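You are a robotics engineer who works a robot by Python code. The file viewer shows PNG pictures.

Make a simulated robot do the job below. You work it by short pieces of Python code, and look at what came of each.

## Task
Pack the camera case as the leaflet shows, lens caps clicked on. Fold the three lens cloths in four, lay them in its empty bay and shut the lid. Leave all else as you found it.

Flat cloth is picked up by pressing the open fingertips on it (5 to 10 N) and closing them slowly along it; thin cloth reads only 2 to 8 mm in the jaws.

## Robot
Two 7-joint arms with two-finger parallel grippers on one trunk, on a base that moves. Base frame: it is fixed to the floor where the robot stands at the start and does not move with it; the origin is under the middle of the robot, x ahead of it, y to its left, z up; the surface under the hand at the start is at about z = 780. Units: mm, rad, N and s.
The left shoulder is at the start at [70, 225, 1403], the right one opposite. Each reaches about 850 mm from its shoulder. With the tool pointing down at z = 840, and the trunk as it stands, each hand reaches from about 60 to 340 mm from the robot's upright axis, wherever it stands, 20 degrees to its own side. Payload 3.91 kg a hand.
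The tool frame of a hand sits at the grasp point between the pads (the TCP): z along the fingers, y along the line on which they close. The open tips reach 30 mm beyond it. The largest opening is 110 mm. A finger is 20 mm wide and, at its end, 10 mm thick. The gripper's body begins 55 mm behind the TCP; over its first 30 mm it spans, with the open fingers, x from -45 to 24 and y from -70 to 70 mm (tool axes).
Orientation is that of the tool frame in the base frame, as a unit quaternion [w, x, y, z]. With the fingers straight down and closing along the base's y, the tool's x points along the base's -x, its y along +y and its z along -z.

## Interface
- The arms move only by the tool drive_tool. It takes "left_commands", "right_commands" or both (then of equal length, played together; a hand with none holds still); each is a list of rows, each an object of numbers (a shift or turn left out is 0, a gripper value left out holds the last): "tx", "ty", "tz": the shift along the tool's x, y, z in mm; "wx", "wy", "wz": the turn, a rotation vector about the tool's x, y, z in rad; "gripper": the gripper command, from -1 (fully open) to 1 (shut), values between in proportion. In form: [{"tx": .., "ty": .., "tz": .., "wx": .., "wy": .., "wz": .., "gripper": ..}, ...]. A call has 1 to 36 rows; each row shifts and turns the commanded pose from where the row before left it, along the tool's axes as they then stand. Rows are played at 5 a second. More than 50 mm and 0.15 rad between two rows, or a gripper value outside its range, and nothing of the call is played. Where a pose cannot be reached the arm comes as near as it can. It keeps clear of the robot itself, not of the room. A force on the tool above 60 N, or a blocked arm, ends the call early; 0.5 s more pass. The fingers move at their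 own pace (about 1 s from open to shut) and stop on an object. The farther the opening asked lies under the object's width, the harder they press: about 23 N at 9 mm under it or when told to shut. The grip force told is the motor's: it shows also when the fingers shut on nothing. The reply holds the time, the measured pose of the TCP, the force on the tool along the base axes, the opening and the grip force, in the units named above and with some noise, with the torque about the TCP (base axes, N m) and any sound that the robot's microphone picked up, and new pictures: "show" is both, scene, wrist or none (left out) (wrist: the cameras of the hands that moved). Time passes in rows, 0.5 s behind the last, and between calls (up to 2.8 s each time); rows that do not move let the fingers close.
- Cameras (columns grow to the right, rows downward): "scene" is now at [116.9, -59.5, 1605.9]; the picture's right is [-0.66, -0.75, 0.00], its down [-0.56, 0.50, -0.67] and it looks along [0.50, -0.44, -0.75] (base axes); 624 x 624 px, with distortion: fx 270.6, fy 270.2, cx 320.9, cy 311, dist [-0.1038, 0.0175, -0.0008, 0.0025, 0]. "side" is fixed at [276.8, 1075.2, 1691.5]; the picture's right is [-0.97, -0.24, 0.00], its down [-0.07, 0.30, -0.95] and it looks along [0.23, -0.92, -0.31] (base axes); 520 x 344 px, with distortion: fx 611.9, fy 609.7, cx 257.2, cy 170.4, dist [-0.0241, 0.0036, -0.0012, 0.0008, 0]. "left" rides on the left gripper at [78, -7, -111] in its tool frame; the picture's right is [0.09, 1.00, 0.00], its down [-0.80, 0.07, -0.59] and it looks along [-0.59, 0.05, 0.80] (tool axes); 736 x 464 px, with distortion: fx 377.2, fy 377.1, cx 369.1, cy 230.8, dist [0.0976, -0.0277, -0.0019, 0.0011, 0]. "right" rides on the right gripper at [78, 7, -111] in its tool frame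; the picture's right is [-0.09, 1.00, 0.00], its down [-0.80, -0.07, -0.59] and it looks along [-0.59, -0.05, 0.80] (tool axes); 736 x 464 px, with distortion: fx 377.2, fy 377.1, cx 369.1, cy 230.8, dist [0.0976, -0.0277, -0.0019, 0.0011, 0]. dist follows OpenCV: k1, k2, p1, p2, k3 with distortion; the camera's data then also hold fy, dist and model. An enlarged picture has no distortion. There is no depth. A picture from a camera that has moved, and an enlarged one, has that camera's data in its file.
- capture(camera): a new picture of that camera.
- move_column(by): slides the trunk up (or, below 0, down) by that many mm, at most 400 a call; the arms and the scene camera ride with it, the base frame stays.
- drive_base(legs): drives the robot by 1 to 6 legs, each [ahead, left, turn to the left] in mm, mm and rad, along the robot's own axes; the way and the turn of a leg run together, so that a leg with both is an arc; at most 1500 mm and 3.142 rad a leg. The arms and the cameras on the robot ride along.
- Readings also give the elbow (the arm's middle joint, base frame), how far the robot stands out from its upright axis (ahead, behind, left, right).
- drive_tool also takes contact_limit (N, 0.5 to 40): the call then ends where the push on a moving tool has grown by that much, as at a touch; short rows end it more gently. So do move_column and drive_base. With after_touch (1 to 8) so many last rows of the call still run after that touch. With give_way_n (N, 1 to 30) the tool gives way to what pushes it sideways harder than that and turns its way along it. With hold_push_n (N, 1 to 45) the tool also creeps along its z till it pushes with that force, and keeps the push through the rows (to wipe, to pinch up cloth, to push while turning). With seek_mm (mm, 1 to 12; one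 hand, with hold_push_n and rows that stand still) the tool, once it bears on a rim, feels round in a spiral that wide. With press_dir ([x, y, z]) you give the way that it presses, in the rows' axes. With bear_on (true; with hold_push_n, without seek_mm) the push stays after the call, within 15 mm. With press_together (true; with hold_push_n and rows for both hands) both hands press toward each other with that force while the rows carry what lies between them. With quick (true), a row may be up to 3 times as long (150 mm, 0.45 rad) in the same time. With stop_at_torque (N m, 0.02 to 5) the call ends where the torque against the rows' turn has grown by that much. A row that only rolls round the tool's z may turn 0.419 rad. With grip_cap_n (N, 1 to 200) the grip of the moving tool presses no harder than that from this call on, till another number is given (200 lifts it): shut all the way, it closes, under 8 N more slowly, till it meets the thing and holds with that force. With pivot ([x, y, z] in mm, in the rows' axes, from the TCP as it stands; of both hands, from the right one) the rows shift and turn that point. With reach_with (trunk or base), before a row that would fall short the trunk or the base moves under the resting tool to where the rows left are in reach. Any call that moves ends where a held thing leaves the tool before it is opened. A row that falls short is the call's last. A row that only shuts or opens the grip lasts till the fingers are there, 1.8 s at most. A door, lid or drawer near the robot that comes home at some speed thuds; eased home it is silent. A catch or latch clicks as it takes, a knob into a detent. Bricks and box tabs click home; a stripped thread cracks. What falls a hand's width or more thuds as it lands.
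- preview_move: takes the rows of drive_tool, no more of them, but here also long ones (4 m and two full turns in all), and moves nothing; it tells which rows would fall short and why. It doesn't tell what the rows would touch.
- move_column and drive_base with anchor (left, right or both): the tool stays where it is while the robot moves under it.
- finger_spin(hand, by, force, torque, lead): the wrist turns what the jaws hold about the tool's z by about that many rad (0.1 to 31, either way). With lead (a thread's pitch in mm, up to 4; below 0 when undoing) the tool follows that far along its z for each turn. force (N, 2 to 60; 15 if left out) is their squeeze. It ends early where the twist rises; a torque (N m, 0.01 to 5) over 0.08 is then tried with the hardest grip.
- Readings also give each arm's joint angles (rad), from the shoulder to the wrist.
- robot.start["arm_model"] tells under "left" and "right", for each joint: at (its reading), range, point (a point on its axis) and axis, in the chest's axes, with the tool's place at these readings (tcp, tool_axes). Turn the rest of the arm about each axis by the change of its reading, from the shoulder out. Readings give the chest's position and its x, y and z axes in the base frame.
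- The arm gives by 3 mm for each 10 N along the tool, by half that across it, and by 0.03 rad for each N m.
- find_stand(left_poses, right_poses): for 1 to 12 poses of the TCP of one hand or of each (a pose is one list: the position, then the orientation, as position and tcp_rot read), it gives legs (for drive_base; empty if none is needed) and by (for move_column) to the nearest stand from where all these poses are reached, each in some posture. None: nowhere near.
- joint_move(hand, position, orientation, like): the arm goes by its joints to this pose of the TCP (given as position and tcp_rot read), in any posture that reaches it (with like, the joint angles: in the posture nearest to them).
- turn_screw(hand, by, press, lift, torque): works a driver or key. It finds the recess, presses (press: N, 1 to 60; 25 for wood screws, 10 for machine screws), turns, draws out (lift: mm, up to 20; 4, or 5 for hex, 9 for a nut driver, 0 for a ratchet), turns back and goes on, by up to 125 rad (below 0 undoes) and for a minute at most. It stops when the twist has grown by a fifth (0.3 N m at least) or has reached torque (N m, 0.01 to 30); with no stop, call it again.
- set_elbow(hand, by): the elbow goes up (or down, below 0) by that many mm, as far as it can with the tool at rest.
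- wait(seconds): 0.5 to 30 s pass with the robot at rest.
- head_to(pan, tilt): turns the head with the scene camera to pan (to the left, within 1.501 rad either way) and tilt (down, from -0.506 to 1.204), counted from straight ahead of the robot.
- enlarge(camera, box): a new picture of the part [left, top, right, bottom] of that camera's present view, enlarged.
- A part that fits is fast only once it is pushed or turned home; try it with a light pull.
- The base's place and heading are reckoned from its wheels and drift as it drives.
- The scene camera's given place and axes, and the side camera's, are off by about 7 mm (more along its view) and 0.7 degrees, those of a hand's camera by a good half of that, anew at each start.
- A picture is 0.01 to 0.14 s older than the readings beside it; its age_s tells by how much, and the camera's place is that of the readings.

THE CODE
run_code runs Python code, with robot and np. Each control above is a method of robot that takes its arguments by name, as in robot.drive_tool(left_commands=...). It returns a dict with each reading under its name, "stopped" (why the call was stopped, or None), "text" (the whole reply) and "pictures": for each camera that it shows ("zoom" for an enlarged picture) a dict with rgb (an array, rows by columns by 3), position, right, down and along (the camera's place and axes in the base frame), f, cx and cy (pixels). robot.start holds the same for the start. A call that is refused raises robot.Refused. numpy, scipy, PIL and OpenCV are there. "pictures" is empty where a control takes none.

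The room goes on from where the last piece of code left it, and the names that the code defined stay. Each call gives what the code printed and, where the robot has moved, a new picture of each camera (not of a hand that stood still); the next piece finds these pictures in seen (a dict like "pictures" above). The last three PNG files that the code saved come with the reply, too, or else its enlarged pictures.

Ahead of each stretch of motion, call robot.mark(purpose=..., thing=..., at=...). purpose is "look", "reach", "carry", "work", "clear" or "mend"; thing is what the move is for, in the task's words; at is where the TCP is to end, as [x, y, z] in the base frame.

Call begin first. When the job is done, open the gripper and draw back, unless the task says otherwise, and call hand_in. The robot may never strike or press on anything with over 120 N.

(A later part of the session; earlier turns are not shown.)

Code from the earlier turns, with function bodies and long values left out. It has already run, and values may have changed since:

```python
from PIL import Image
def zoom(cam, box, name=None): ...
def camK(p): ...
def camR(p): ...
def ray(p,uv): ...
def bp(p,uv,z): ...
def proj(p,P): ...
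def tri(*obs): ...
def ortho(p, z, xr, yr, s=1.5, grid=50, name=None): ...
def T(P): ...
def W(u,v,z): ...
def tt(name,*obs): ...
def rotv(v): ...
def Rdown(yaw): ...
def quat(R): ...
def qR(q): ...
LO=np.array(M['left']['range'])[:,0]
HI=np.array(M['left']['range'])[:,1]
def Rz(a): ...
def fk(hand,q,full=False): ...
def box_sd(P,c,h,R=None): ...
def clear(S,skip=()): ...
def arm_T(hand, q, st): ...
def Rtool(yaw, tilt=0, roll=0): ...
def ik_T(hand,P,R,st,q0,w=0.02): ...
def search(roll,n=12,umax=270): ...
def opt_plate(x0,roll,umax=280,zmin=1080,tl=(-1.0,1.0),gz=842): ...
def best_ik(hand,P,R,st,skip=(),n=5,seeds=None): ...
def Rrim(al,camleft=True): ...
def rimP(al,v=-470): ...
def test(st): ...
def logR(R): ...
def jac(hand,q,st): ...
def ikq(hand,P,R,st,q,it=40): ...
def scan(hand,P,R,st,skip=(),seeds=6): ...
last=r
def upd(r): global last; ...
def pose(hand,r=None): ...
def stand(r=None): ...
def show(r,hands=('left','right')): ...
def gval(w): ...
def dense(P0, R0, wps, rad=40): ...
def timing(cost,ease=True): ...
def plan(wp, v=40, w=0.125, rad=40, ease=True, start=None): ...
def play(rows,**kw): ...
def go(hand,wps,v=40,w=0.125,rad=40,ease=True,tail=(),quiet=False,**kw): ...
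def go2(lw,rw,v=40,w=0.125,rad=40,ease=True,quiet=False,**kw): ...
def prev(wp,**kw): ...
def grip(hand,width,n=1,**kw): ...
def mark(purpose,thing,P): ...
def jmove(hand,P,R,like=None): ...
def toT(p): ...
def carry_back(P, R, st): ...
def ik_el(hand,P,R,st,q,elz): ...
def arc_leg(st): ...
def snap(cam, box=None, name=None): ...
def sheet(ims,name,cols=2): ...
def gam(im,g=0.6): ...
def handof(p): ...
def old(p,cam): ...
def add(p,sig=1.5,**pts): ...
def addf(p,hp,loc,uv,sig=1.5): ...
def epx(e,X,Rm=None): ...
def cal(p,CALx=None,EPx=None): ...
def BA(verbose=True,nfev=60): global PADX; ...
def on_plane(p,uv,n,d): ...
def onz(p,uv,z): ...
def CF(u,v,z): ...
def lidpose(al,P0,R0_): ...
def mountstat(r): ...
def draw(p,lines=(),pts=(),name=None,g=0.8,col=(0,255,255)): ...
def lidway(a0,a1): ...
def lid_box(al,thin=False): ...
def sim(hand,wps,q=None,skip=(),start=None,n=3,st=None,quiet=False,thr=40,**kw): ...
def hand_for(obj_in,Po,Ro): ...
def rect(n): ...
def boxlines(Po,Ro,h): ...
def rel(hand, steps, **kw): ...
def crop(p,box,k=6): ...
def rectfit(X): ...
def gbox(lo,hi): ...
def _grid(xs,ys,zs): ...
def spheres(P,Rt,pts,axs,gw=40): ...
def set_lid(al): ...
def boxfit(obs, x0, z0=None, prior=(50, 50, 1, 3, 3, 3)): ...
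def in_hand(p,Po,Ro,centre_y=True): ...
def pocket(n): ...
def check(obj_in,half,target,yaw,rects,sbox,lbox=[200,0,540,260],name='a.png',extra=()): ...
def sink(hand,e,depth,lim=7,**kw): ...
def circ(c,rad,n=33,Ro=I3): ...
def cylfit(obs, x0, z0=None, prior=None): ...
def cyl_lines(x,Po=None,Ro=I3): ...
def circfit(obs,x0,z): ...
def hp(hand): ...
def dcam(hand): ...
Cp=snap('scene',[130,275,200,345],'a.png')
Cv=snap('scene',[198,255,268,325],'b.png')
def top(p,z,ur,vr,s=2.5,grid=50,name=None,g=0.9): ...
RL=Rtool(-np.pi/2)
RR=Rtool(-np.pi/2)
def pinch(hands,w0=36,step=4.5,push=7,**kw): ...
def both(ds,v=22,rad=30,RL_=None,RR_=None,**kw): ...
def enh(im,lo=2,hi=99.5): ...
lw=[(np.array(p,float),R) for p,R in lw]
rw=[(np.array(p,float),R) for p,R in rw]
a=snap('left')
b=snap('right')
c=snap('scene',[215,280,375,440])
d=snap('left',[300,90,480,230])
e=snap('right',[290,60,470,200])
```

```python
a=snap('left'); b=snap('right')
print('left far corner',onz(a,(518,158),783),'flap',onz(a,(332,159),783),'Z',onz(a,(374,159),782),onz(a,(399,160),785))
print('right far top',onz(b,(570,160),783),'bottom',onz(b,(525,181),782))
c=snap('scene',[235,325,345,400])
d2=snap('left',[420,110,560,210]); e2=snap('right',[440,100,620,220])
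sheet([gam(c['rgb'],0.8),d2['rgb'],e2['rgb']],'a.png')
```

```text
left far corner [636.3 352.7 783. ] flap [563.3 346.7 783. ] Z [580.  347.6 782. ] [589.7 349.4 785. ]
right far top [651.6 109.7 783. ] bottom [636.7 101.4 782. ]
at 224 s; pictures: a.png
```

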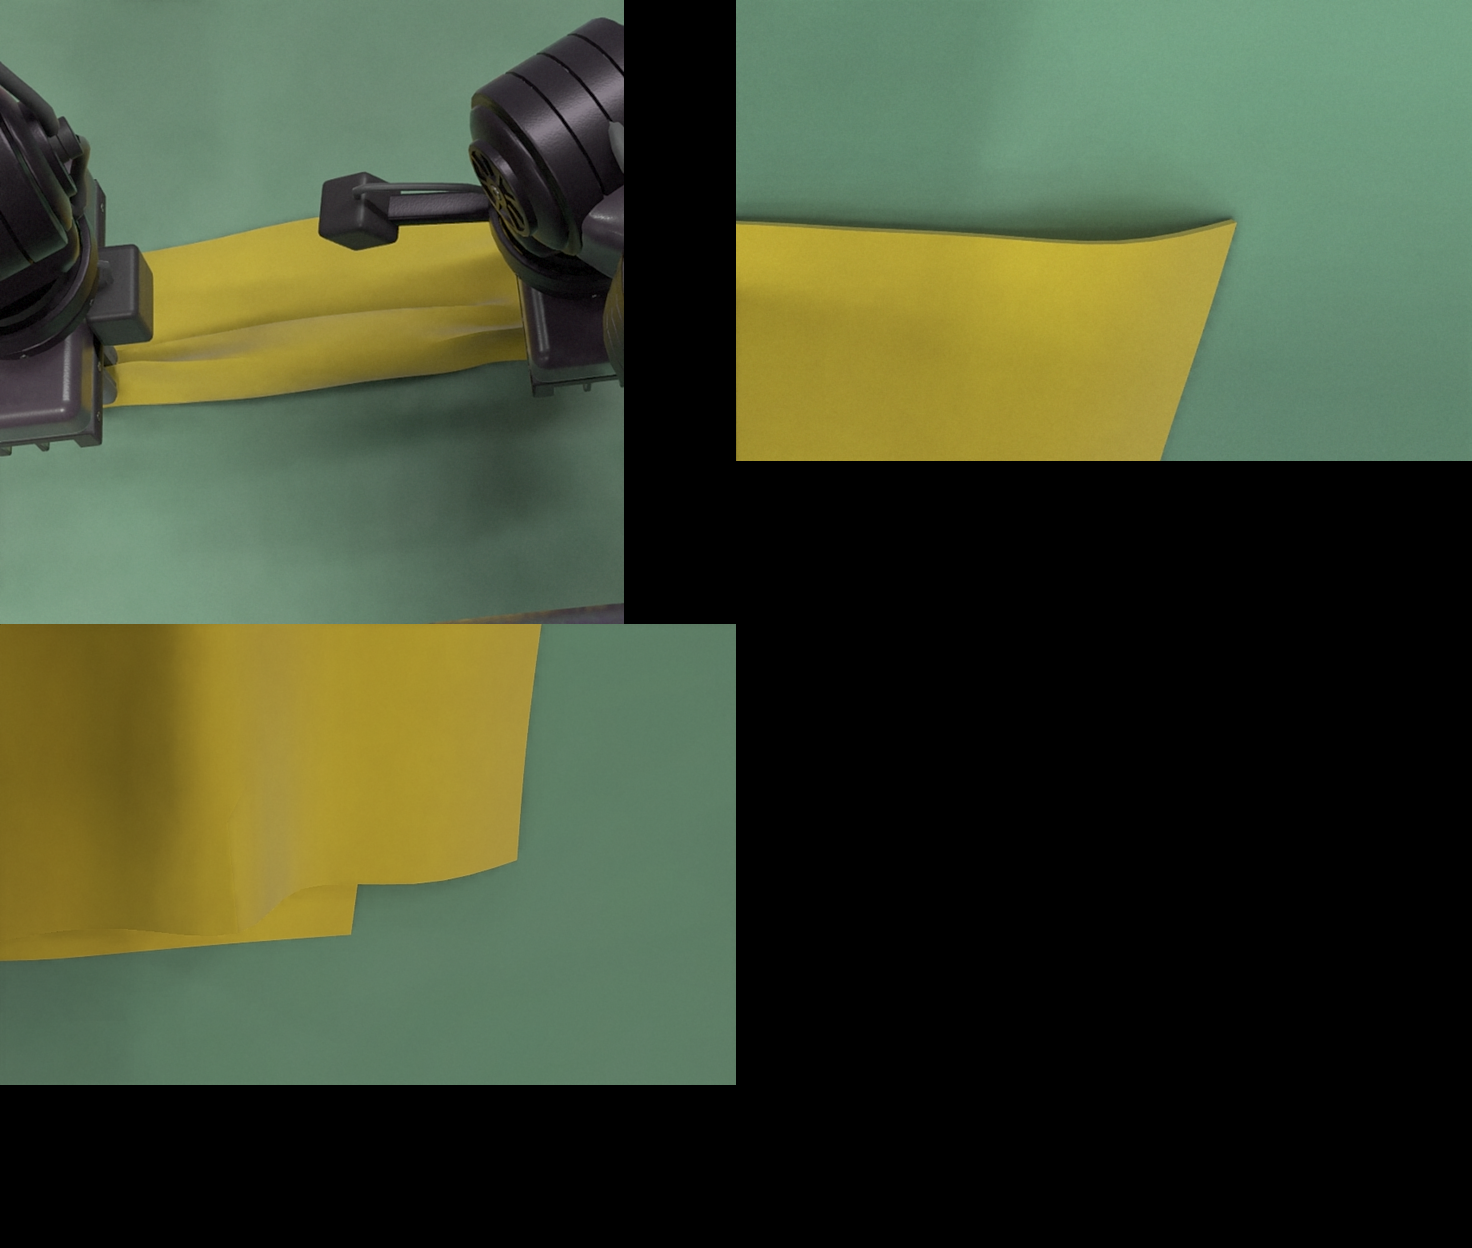

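```python
mark('mend','yellow lens cloth',(521,333,821))
r=both([(-8,0,18),(-32,0,17),(-55,0,6)],v=13,rad=10)
a=snap('left'); b=snap('right'); c=snap('scene',[235,335,345,410]); d=snap('left',[300,90,480,230])
sheet([a['rgb'],b['rgb'],gam(c['rgb'],0.8),d['rgb']],'a.png')
```

```text
t=225.3 stop=None
 left: P=[521.3 332.7 820.9] z=[-0.002  0.004 -1.   ] y=[ 1.    -0.003 -0.002] F=[-1.5 -0.5  0.6] w=4.9 gf=3.6 q=[ 1.31  0.73 -2.12  2.04 -0.98 -0.49  1.22] el=[ 523.  584. 1228.]
 right: P=[521.3 110.1 821. ] z=[ 0.006  0.001 -1.   ] y=[1.    0.006 0.006] F=[ 0.1  1.1 -0.9] w=3.1 gf=23.1 q=[-0.28  0.23 -0.64  1.99  0.1  -1.62  2.13] el=[ 230. -108. 1012.]
 stand=[ 229.15  172.     -0.   1299.8 ] left joints allow a turn about the tool's z of: [4.363, -1.92] right joints allow a turn about the tool's z of: [1.745, -2.443]
at 225 s; pictures: scene, right, left, side, a.png
```

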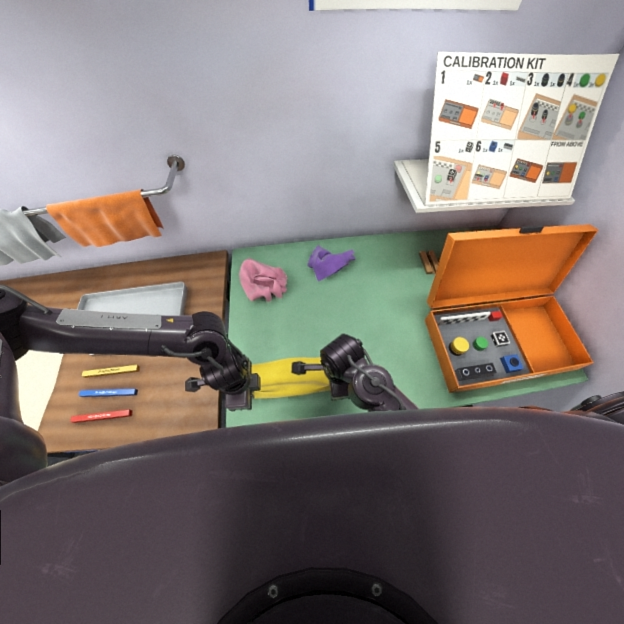

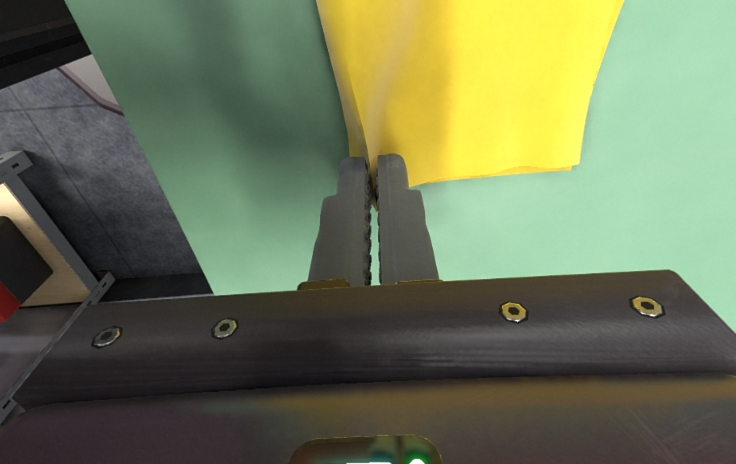

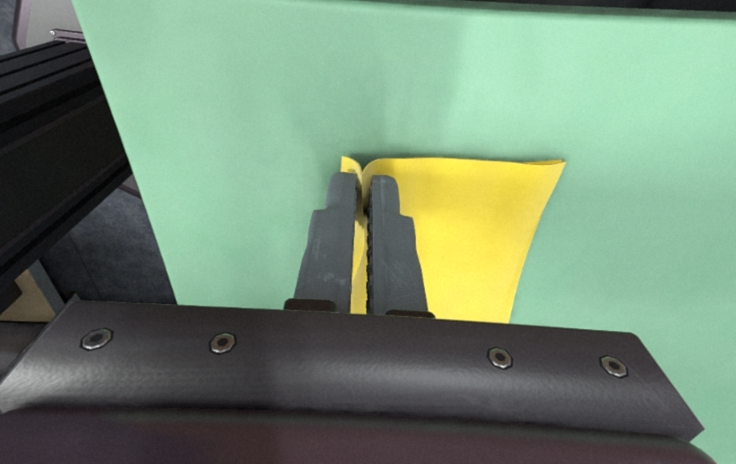

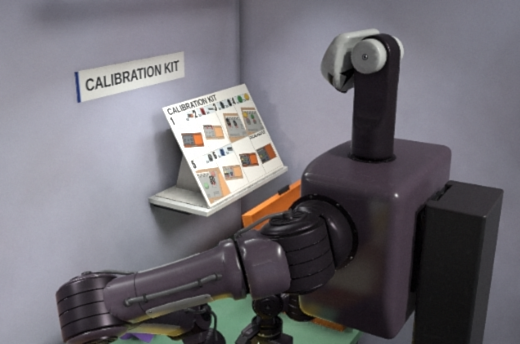

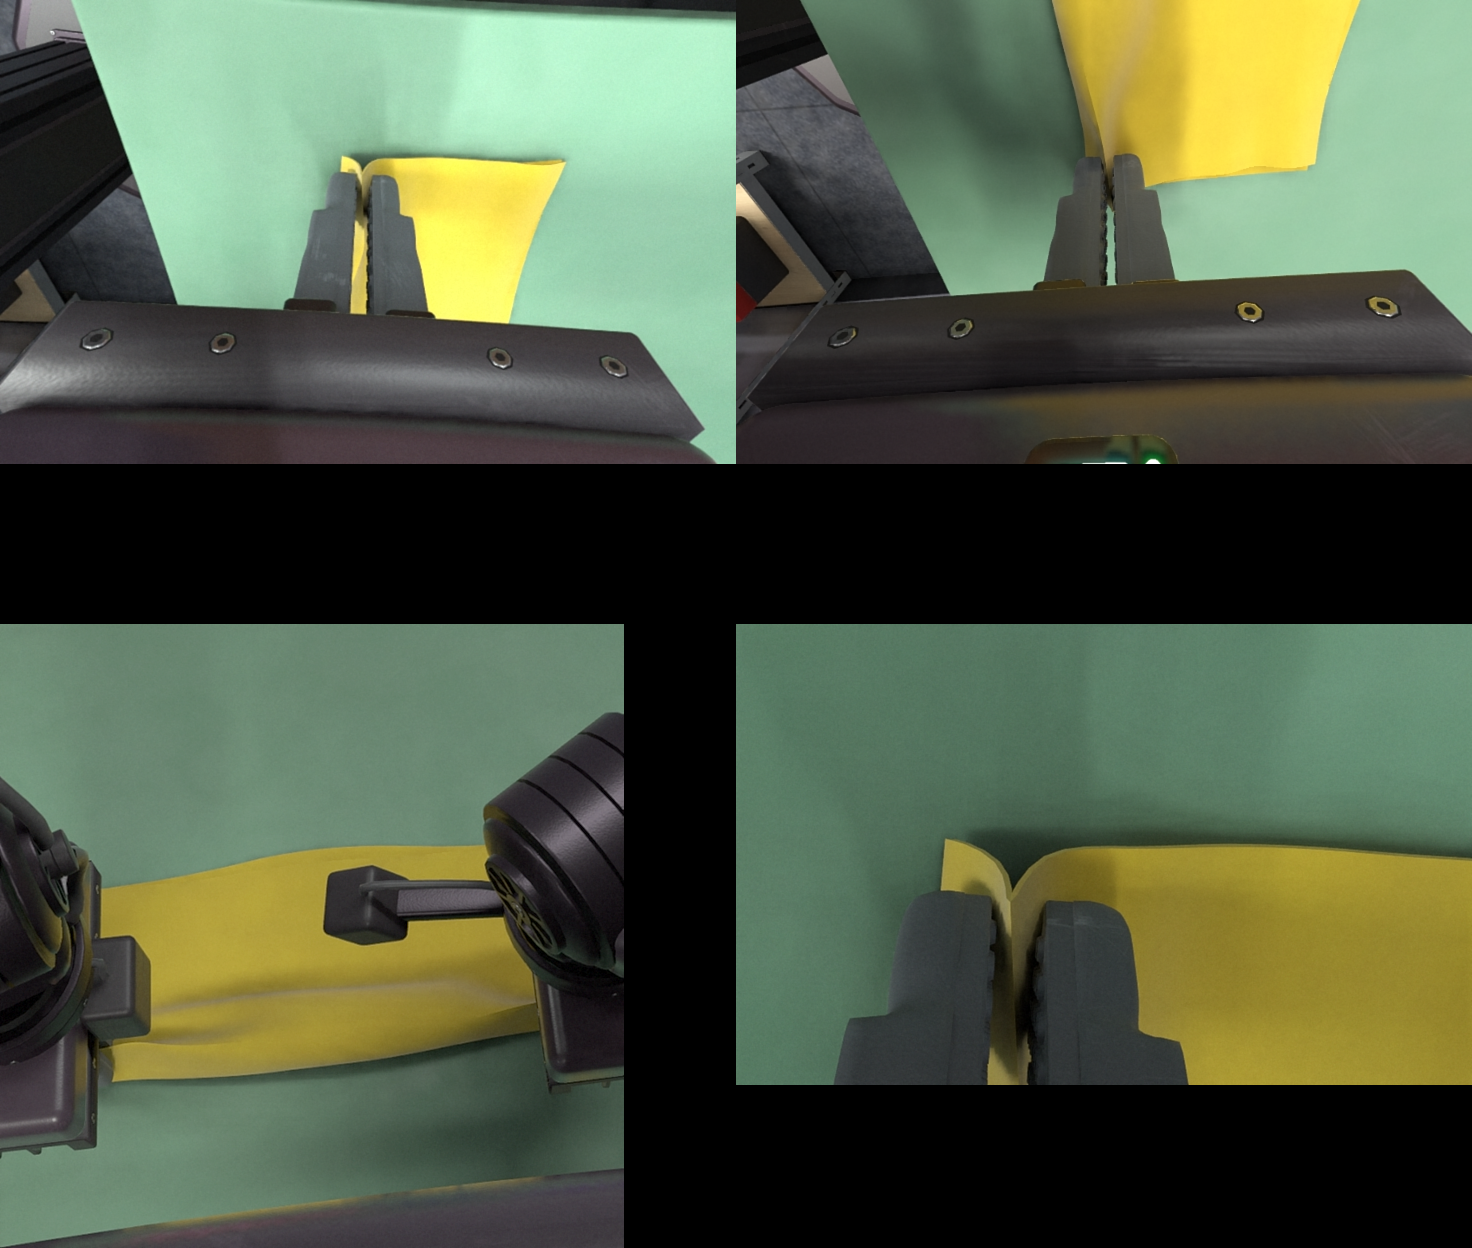

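```python
mark('mend','yellow lens cloth',(508,333,812))
r=both([(0,0,-7)],v=8,quiet=True)
rows=[{}]*3+[dict(gripper=gval(w),ty=-2.4) for w in (9,14,19,24,29,33)]+[{},{}]
r=upd(robot.drive_tool(left_commands=rows,right_commands=rows,hold_push_n=4)); show(r)
a=snap('left'); b=snap('right'); c=snap('scene',[235,335,345,410]); d=snap('left',[300,90,480,230])
sheet([a['rgb'],b['rgb'],gam(c['rgb'],0.8),d['rgb']],'a.png')
```

```text
t=228.6 stop=None
 left: P=[507.2 332.5 811.8] z=[ 0.003  0.    -1.   ] y=[ 1.    -0.001  0.003] F=[-1.1 -2.2  2.1] w=32.5 gf=0.0 q=[ 1.27  0.74 -2.13  2.05 -0.95 -0.54  1.2 ] el=[ 519.  586. 1220.]
 right: P=[507.5 109.8 811.8] z=[ 0.006  0.005 -1.   ] y=[ 1.    -0.001  0.006] F=[ 0.2 -0.4  3.1] w=32.5 gf=0.1 q=[-0.31  0.25 -0.66  1.99  0.12 -1.58  2.15] el=[ 222. -115. 1016.]
 stand=[ 229.15  172.     -0.   1299.8 ] left joints allow a turn about the tool's z of: [4.363, -1.92] right joints allow a turn about the tool's z of: [1.745, -2.967]
at 229 s; pictures: scene, right, left, side, a.png
```

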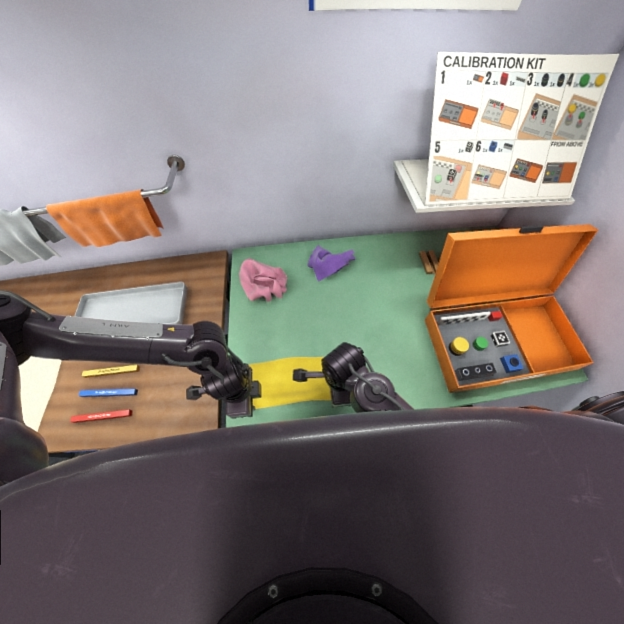

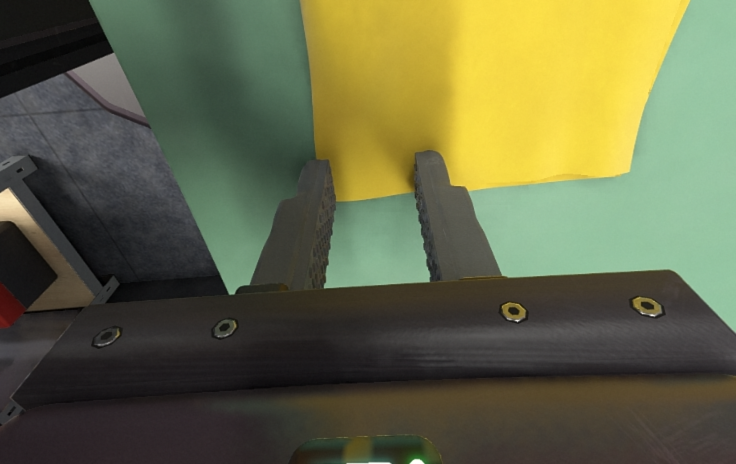

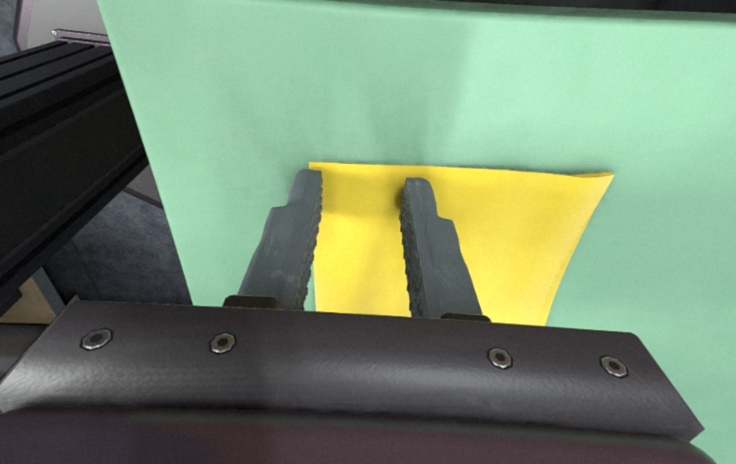

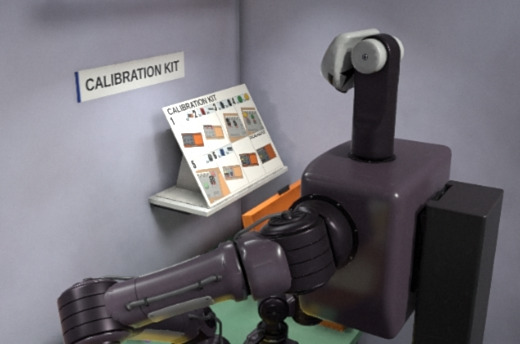

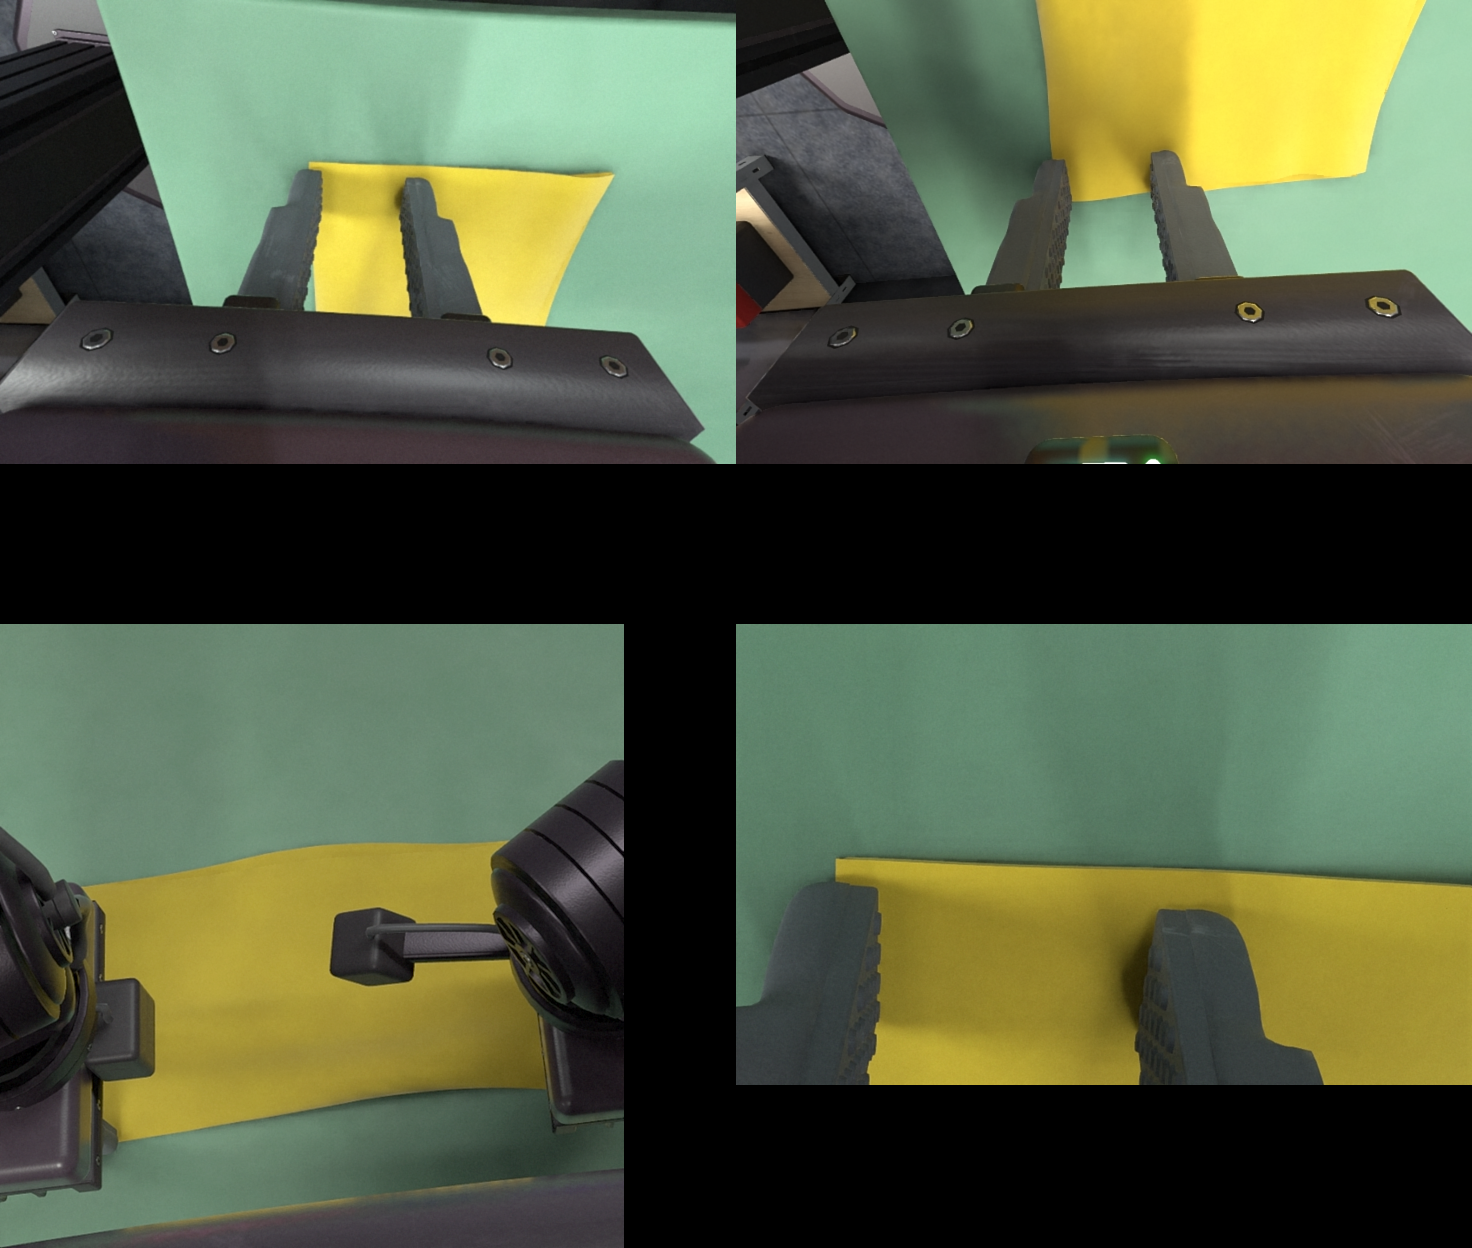

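```python
print('left corners',onz(a,(309,162),783),onz(a,(613,173),783)); print('right corners',onz(b,(630,172),783),onz(b,(332,201),783))
top(c,783,(460,660),(70,380),s=3,grid=25,name='b.png')
Cp3=snap('scene',[236,252,296,312]); Cv3=snap('scene',[300,232,360,292])
sheet([gam(Cp3['rgb'],0.8),gam(Cv3['rgb'],0.7),gam(Cp['rgb'],0.8),gam(Cv['rgb'],0.7)],'a.png')
for P in [(672,-498,930),(545,-498,820),(672,-498,1010)]:
    print(P, prev({'right':[(np.array([507,110,900.]),RR),(np.array([555,0,1000.]),RR),(np.array(P,float),RR)]}))
```

```text
left corners [485.8 346.2 783. ] [603.6 350.1 783. ]
right corners [605.1 103.4 783. ] [489.2 101.4 783. ]
20 rows: right hand would fall short: row 5, 6, 7 (row 5: joint 6 at its end (1 is at the shoulder); short by 5.0 mm and 0.0 rad; another posture of the arm reaches the last pose; with reach_with the robot looks for a place from which the rows are in reach)
(672, -498, 930) None
21 rows: right hand would fall short: row 6, 7 (row 6: joint 6 at its end (1 is at the shoulder); short by 36.0 mm and 0.0 rad; another posture of the arm reaches the last pose; with reach_with the robot looks for a place from which the rows are in reach)
(545, -498, 820) None
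20 rows: right hand would fall short: row 5, 6, 7, 9, 11, 12, 13, 14, 15, 16, 17, 18, 19 (row 5: joint 6 at its end (1 is at the shoulder); short by 4.0 mm and 0.0 rad; another posture of the arm reaches the last pose; with reach_with the robot looks for a place from which the rows are in reach)
(672, -498, 1010) None
at 229 s; pictures: scene, side, b.png, a.png
```

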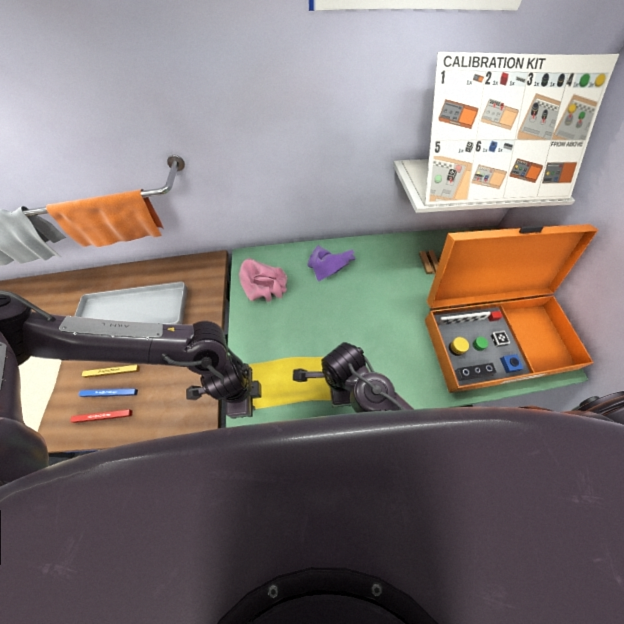

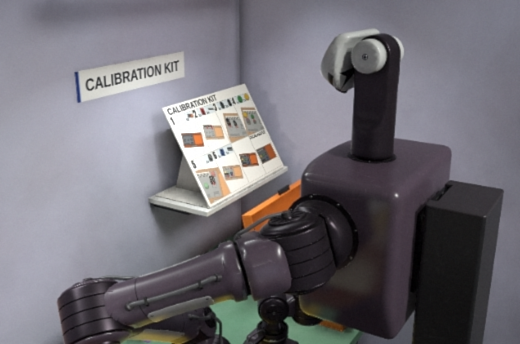

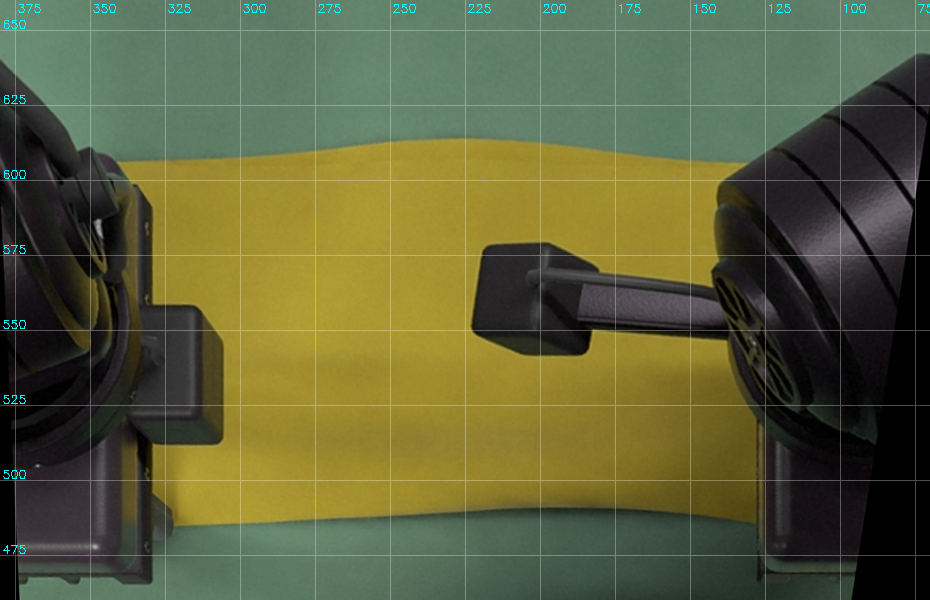

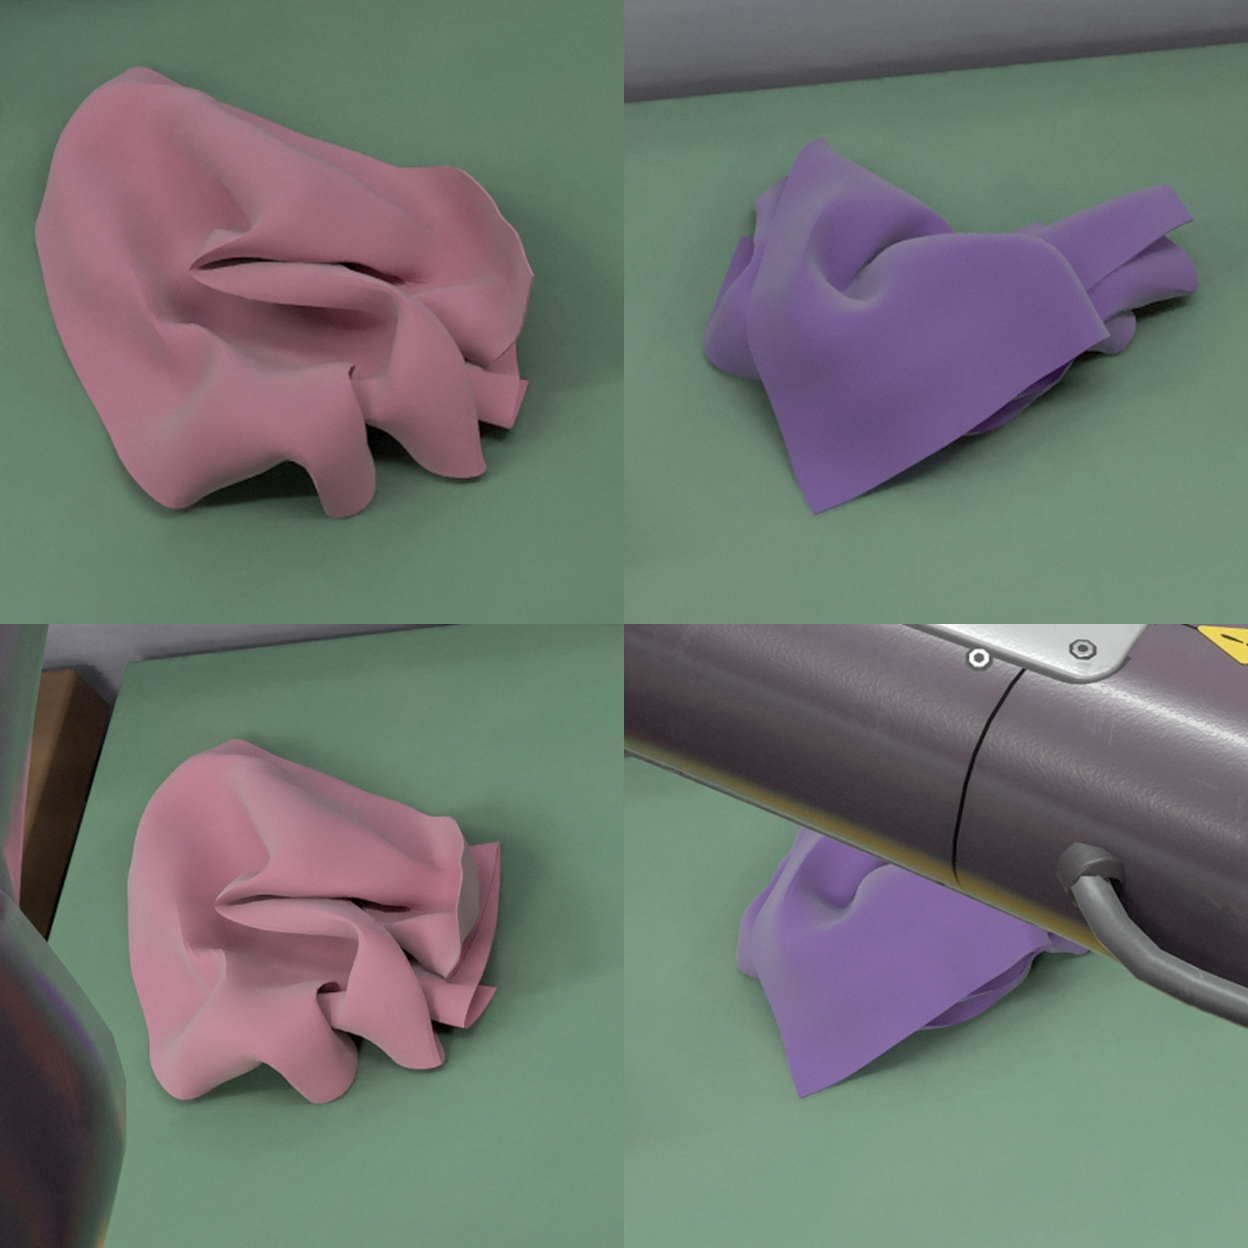

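```python
A=lambda *x: np.array(x,float)
st=stand(); R0=Rtool(0); q0=np.array(last['right_joint angles'])
Pm=A(551,225,816)
for elz in (1010,1080,1130,1180,1230):
    q=ik_el('right',Pm+A(0,0,40),R0,st,q0,elz); print(elz,q.round(2),arm_T('right',q,st)[2][3].round())
    wps=[(Pm,R0),(A(551,225,990),R0),(A(580,-100,1015),Rtool(-0.8)),(A(640,-498,1015),RR),(A(668,-498,935),RR),(A(545,-498,822),RR)]
    sim('right',wps,q=q,start=(Pm+A(0,0,40),R0),skip=('table','case','plate'))
print(LO.round(2),HI.round(2))
```

```text
1010 [-0.07 -0.2  -0.52  1.68 -0.98 -1.82  1.48] [ 295.   15. 1008.]
short at 3 [551. 225. 936.] 8
short at 4 [551. 219. 975.] 28
short at 5 [554. 187. 993.] 42
short at 6 [558. 148. 996.] 46
short at 7 [561. 109. 999.] 50
short at 8 [ 565.   70. 1002.] 53
short at 9 [ 568.   31. 1005.] 56
short at 10 [ 572.   -8. 1008.] 58
short at 11 [ 575.  -47. 1011.] 62
short at 12 [ 579.  -86. 1014.] 65
short at 13 [ 584. -125. 1015.] 67
short at 14 [ 590. -164. 1015.] 66
short at 15 [ 596. -203. 1015.] 64
short at 16 [ 601. -242. 1015.] 61
short at 17 [ 607. -281. 1015.] 55
short at 18 [ 613. -320. 1015.] 47
short at 19 [ 619. -359. 1015.] 37
short at 20 [ 625. -398. 1015.] 25
short at 21 [ 631. -437. 1015.] 11
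30 rows {'lidT': (36, 24)} jm 0.0 q [ 0.23  0.39  1.02  1.1   0.   -1.55  0.51] el [ 371. -183. 1040.]
1080 [-0.09 -0.38 -0.33  1.58 -1.45 -1.96  1.76] [ 294.   63. 1023.]
short at 3 [551. 225. 936.] 10
short at 4 [551. 219. 975.] 28
short at 5 [554. 187. 993.] 42
short at 6 [558. 148. 996.] 46
short at 7 [561. 109. 999.] 50
short at 8 [ 565.   70. 1002.] 53
short at 9 [ 568.   31. 1005.] 56
short at 10 [ 572.   -8. 1008.] 58
short at 11 [ 575.  -47. 1011.] 62
short at 12 [ 579.  -86. 1014.] 65
short at 13 [ 584. -125. 1015.] 67
short at 14 [ 590. -164. 1015.] 66
short at 15 [ 596. -203. 1015.] 64
short at 16 [ 601. -242. 1015.] 61
short at 17 [ 607. -281. 1015.] 55
short at 18 [ 613. -320. 1015.] 47
short at 19 [ 619. -359. 1015.] 37
short at 20 [ 625. -398. 1015.] 25
short at 21 [ 631. -437. 1015.] 11
30 rows {'lidT': (36, 24)} jm 0.0 q [ 0.23  0.39  1.02  1.1   0.   -1.55  0.51] el [ 371. -183. 1040.]
1130 [-0.09 -0.38 -0.33  1.58 -1.45 -1.96  1.76] [ 294.   63. 1023.]
short at 3 [551. 225. 936.] 10
short at 4 [551. 219. 975.] 28
short at 5 [554. 187. 993.] 42
short at 6 [558. 148. 996.] 46
short at 7 [561. 109. 999.] 50
short at 8 [ 565.   70. 1002.] 53
short at 9 [ 568.   31. 1005.] 56
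short at 10 [ 572.   -8. 1008.] 58
short at 11 [ 575.  -47. 1011.] 62
short at 12 [ 579.  -86. 1014.] 65
short at 13 [ 584. -125. 1015.] 67
short at 14 [ 590. -164. 1015.] 66
short at 15 [ 596. -203. 1015.] 64
short at 16 [ 601. -242. 1015.] 61
short at 17 [ 607. -281. 1015.] 55
short at 18 [ 613. -320. 1015.] 47
short at 19 [ 619. -359. 1015.] 37
short at 20 [ 625. -398. 1015.] 25
short at 21 [ 631. -437. 1015.] 11
30 rows {'lidT': (36, 24)} jm 0.0 q [ 0.23  0.39  1.02  1.1   0.   -1.55  0.51] el [ 371. -183. 1040.]
1180 [-0.09 -0.38 -0.33  1.58 -1.45 -1.96  1.76] [ 294.   63. 1023.]
short at 3 [551. 225. 936.] 10
short at 4 [551. 219. 975.] 28
short at 5 [554. 187. 993.] 42
short at 6 [558. 148. 996.] 46
short at 7 [561. 109. 999.] 50
short at 8 [ 565.   70. 1002.] 53
short at 9 [ 568.   31. 1005.] 56
short at 10 [ 572.   -8. 1008.] 58
short at 11 [ 575.  -47. 1011.] 62
short at 12 [ 579.  -86. 1014.] 65
short at 13 [ 584. -125. 1015.] 67
short at 14 [ 590. -164. 1015.] 66
short at 15 [ 596. -203. 1015.] 64
short at 16 [ 601. -242. 1015.] 61
short at 17 [ 607. -281. 1015.] 55
short at 18 [ 613. -320. 1015.] 47
short at 19 [ 619. -359. 1015.] 37
short at 20 [ 625. -398. 1015.] 25
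short at 21 [ 631. -437. 1015.] 11
30 rows {'lidT': (36, 24)} jm 0.0 q [ 0.23  0.39  1.02  1.1   0.   -1.55  0.51] el [ 371. -183. 1040.]
1230 [-0.09 -0.38 -0.33  1.58 -1.45 -1.96  1.76] [ 294.   63. 1023.]
short at 3 [551. 225. 936.] 10
short at 4 [551. 219. 975.] 28
short at 5 [554. 187. 993.] 42
short at 6 [558. 148. 996.] 46
short at 7 [561. 109. 999.] 50
short at 8 [ 565.   70. 1002.] 53
short at 9 [ 568.   31. 1005.] 56
short at 10 [ 572.   -8. 1008.] 58
short at 11 [ 575.  -47. 1011.] 62
short at 12 [ 579.  -86. 1014.] 65
short at 13 [ 584. -125. 1015.] 67
short at 14 [ 590. -164. 1015.] 66
short at 15 [ 596. -203. 1015.] 64
short at 16 [ 601. -242. 1015.] 61
short at 17 [ 607. -281. 1015.] 55
short at 18 [ 613. -320. 1015.] 47
short at 19 [ 619. -359. 1015.] 37
short at 20 [ 625. -398. 1015.] 25
short at 21 [ 631. -437. 1015.] 11
30 rows {'lidT': (36, 24)} jm 0.0 q [ 0.23  0.39  1.02  1.1   0.   -1.55  0.51] el [ 371. -183. 1040.]
[-1.15 -0.4  -2.57  0.03 -1.47 -2.01 -3.  ] [2.97 2.57 2.57 2.51 1.47 2.01 3.  ]
at 229 s; pictures: none, as the robot has not moved
```

```python
for seed in ([1.3,0.6,-2.0,1.9,-1.0,-0.4,0.],[0.8,0.4,-1.5,1.9,-0.6,-0.8,0.5],[0.4,0.2,-1.2,1.9,-0.3,-1.2,0.5]):
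    q,e=ikq('right',Pm+A(0,0,40),R0,st,seed); print(e,q.round(2),arm_T('right',q,st)[2][3].round())
    sim('right',wps,q=q,start=(Pm+A(0,0,40),R0),skip=('table','case','plate'),thr=80)
```

```text
5.485421767233976 [ 1.02  0.09 -1.6   1.57 -1.47 -0.55  3.  ] [ 554.  -61. 1143.]
short at 1 [551. 225. 858.] 7
short at 2 [551. 225. 897.] 31
short at 3 [551. 225. 936.] 51
short at 4 [551. 219. 975.] 67
short at 5 [554. 187. 993.] 87
short at 6 [558. 148. 996.] 98
short at 7 [561. 109. 999.] 105
short at 8 [ 565.   70. 1002.] 107
short at 9 [ 568.   31. 1005.] 105
short at 10 [ 572.   -8. 1008.] 99
short at 11 [ 575.  -47. 1011.] 90
short at 12 [ 579.  -86. 1014.] 80
short at 13 [ 584. -125. 1015.] 65
short at 14 [ 590. -164. 1015.] 50
short at 15 [ 596. -203. 1015.] 36
short at 16 [ 601. -242. 1015.] 23
short at 17 [ 607. -281. 1015.] 14
short at 18 [ 613. -320. 1015.] 11
short at 19 [ 619. -359. 1015.] 10
short at 20 [ 625. -398. 1015.] 7
short at 21 [ 631. -437. 1015.] 3
30 rows {'lid': (47, 24), 'rwall': (65, 24), 'lidR': (68, 24), 'lidT': (36, 24)} jm 0.0 q [ 1.07  1.36 -1.87  0.96 -0.84  0.33  2.88] el [ 367. -342. 1257.]
0.040634861841471644 [-0.08 -0.22 -0.5   1.66 -1.05 -1.83  1.52] [ 295.   21. 1009.]
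short at 3 [551. 225. 936.] 9
short at 4 [551. 219. 975.] 28
short at 5 [554. 187. 993.] 42
short at 6 [558. 148. 996.] 46
short at 7 [561. 109. 999.] 50
short at 8 [ 565.   70. 1002.] 53
short at 9 [ 568.   31. 1005.] 56
short at 10 [ 572.   -8. 1008.] 58
short at 11 [ 575.  -47. 1011.] 62
short at 12 [ 579.  -86. 1014.] 65
short at 13 [ 584. -125. 1015.] 67
short at 14 [ 590. -164. 1015.] 66
short at 15 [ 596. -203. 1015.] 64
short at 16 [ 601. -242. 1015.] 61
short at 17 [ 607. -281. 1015.] 55
short at 18 [ 613. -320. 1015.] 47
short at 19 [ 619. -359. 1015.] 37
short at 20 [ 625. -398. 1015.] 25
short at 21 [ 631. -437. 1015.] 11
30 rows {'lid': (47, 24), 'rwall': (63, 25), 'lidR': (68, 24), 'lidT': (36, 24)} jm 0.0 q [ 0.23  0.39  1.02  1.1   0.   -1.55  0.51] el [ 371. -183. 1040.]
0.0015565421097283193 [-0.01  0.   -0.83  1.76 -0.01 -1.75  0.84] [ 310.  -39. 1000.]
short at 4 [551. 219. 975.] 23
short at 5 [554. 187. 993.] 41
short at 6 [558. 148. 996.] 46
short at 7 [561. 109. 999.] 50
short at 8 [ 565.   70. 1002.] 53
short at 9 [ 568.   31. 1005.] 56
short at 10 [ 572.   -8. 1008.] 58
short at 11 [ 575.  -47. 1011.] 62
short at 12 [ 579.  -86. 1014.] 65
short at 13 [ 584. -125. 1015.] 67
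short at 14 [ 590. -164. 1015.] 66
short at 15 [ 596. -203. 1015.] 64
short at 16 [ 601. -242. 1015.] 61
short at 17 [ 607. -281. 1015.] 55
short at 18 [ 613. -320. 1015.] 47
short at 19 [ 619. -359. 1015.] 37
short at 20 [ 625. -398. 1015.] 25
short at 21 [ 631. -437. 1015.] 11
30 rows {'lid': (47, 24), 'rwall': (63, 25), 'lidR': (68, 24), 'lidT': (36, 24)} jm 0.0 q [ 0.23  0.39  1.02  1.1   0.   -1.55  0.51] el [ 371. -183. 1040.]
at 229 s; pictures: none, as the robot has not moved
```

```python
Rt=lambda az,t=0: Rtool(az,t,np.pi/2)
print(np.allclose(Rt(np.pi/2),R0),np.allclose(Rt(0),RR))
import io,contextlib
def qsim(*a,**k):
    s=io.StringIO()
    with contextlib.redirect_stdout(s): q=sim(*a,**k)
    L=s.getvalue().strip().split('\n'); sh=[l for l in L if l.startswith('short')]
    print('short:',len(sh),(sh[0],sh[-1],max(int(x.split()[-1]) for x in sh)) if sh else '',L[-1]); return q
for dz in (0,50,100):
  st2=(st[0],st[1],st[2],st[3]+dz)
  for t in (0.3,0.5):
    q,e=ikq('right',Pm+A(0,0,40),R0,st2,[-0.01,0,-0.83,1.76,0,-1.75,0.84])
    wps=[(Pm,R0),(A(551,225,900),R0),(A(560,200,950),Rt(1.1,t*0.7)),(A(590,0,1000),Rt(0.3,t)),(A(600,-200,1000),Rt(-0.1,t)),(A(640,-498,1000),Rt(0,t)),(A(668,-498,935),Rt(0,t*0.8)),(A(535,-498,820),Rt(0,0.3))]
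    print(dz,t,end=' '); qsim('right',wps,q=q,start=(Pm+A(0,0,40),R0),skip=('table','plate'),st=st2,thr=60)
```

```text
True True
0 0.3 short: 0  33 rows {'case': (26, 32)} jm 0.05 q [ 0.39  0.26  1.35  1.2   0.3  -1.47 -0.08] el [ 410. -149. 1038.]
0 0.5 short: 1 ('short at 14 [ 592.  -32. 1000.] 4', 'short at 14 [ 592.  -32. 1000.] 4', 4) 33 rows {'case': (26, 32)} jm 0.0 q [ 0.39  0.26  1.35  1.2   0.36 -1.47 -0.14] el [ 413. -149. 1040.]
50 0.3 short: 0  33 rows {'case': (26, 32)} jm 0.16 q [ 0.38  0.28  1.42  1.03  0.17 -1.33 -0.02] el [ 407. -157. 1090.]
50 0.5 short: 3 ('short at 15 [ 594.  -72. 1000.] 3', 'short at 17 [ 598. -151. 1000.] 2', 8) 33 rows {'case': (26, 32)} jm 0.0 q [ 0.44  0.3   1.43  1.01  0.39 -1.3  -0.25] el [ 421. -160. 1098.]
100 0.3 short: 0  33 rows {'case': (26, 32)} jm 0.16 q [ 0.34  0.36  1.43  0.8  -0.02 -1.16  0.15] el [ 392. -178. 1144.]
100 0.5 short: 1 ('short at 15 [ 594.  -72. 1000.] 3', 'short at 15 [ 594.  -72. 1000.] 3', 3) 33 rows {'case': (26, 32), 'rwall': (58, 28)} jm 0.0 q [ 0.1   0.56  1.08  0.62 -0.74 -0.89  1.08] el [ 332. -229. 1159.]
at 229 s; pictures: none, as the robot has not moved
```

```python
Pl,Rl=pose('left'); Pr,Rr=pose('right')
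lw=[(Pl+A(0,0,35),Rl),(A(600,380,900),Rtool(-1.0)),(A(690,385,920),Rtool(-0.4,0.15)),(A(700,385,920),Rtool(-0.3,0.2))]
rw=[(Pr+A(0,0,35),Rr),(A(530,165,860),Rtool(-0.9),36),(A(551,225,845),R0),(A(551,225,815.5),R0)]
prev({'left':lw,'right':rw})
qsim('left',lw,skip=('table',)); qsim('right',rw,skip=('table',))
```

```text
16 rows: every row is in reach
short: 0  13 rows {} jm 0.3 q [ 1.45  0.92 -1.83  1.84 -1.08 -0.27  2.14] el [ 495.  623. 1271.]
short: 0  16 rows {} jm 0.25 q [-0.02 -0.03 -0.72  1.64 -0.47 -1.65  1.18] el [ 307.  -32. 1001.]
at 229 s; pictures: scene, side
```

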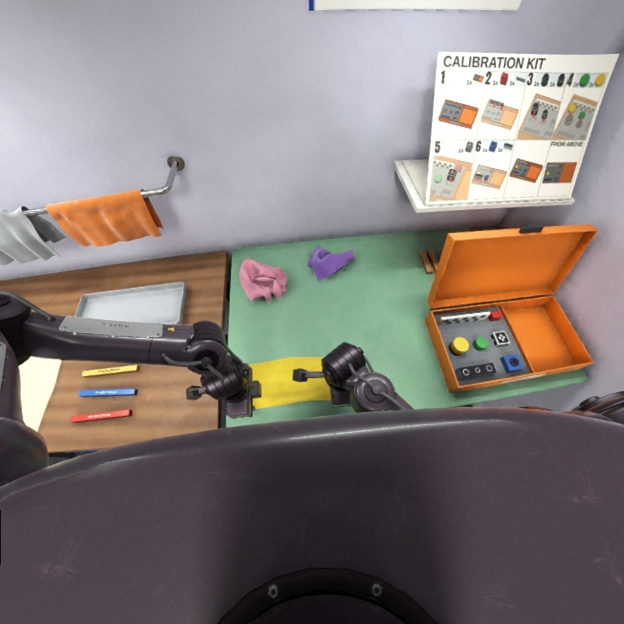

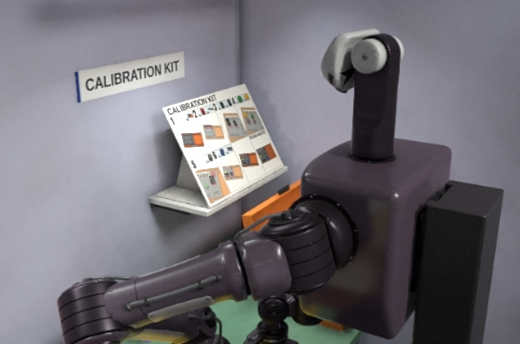

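```python
mark('reach','yellow lens cloth',(551,225,815.5))
r=go2(lw,rw,v=35,rad=25)
b=snap('right'); 
top(b,783,(460,660),(70,380),s=3,grid=25,name='b.png')
```

```text
t=232.3 stop=None
 left: P=[699.4 386.  919. ] z=[ 0.191 -0.063 -0.98 ] y=[ 0.296  0.955 -0.003] F=[-3.9 -0.5 -0.8] w=32.9 gf=0.0 q=[ 1.44  0.92 -1.82  1.85 -1.08 -0.28  2.14] el=[ 492.  626. 1270.]
 right: P=[550.  225.7 813.1] z=[-0.008 -0.001 -1.   ] y=[-0.005  1.    -0.001] F=[ 0.6  2.1 -0.9] w=35.7 gf=0.1 q=[-0.03 -0.02 -0.73  1.64 -0.42 -1.65  1.14] el=[ 304.  -33. 1000.]
 stand=[ 229.15  172.     -0.   1300.3 ] left joints allow a turn about the tool's z of: [5.411, -0.873] right joints allow a turn about the tool's z of: [3.316, -1.047]
at 232 s; pictures: scene, right, left, side, b.png
```

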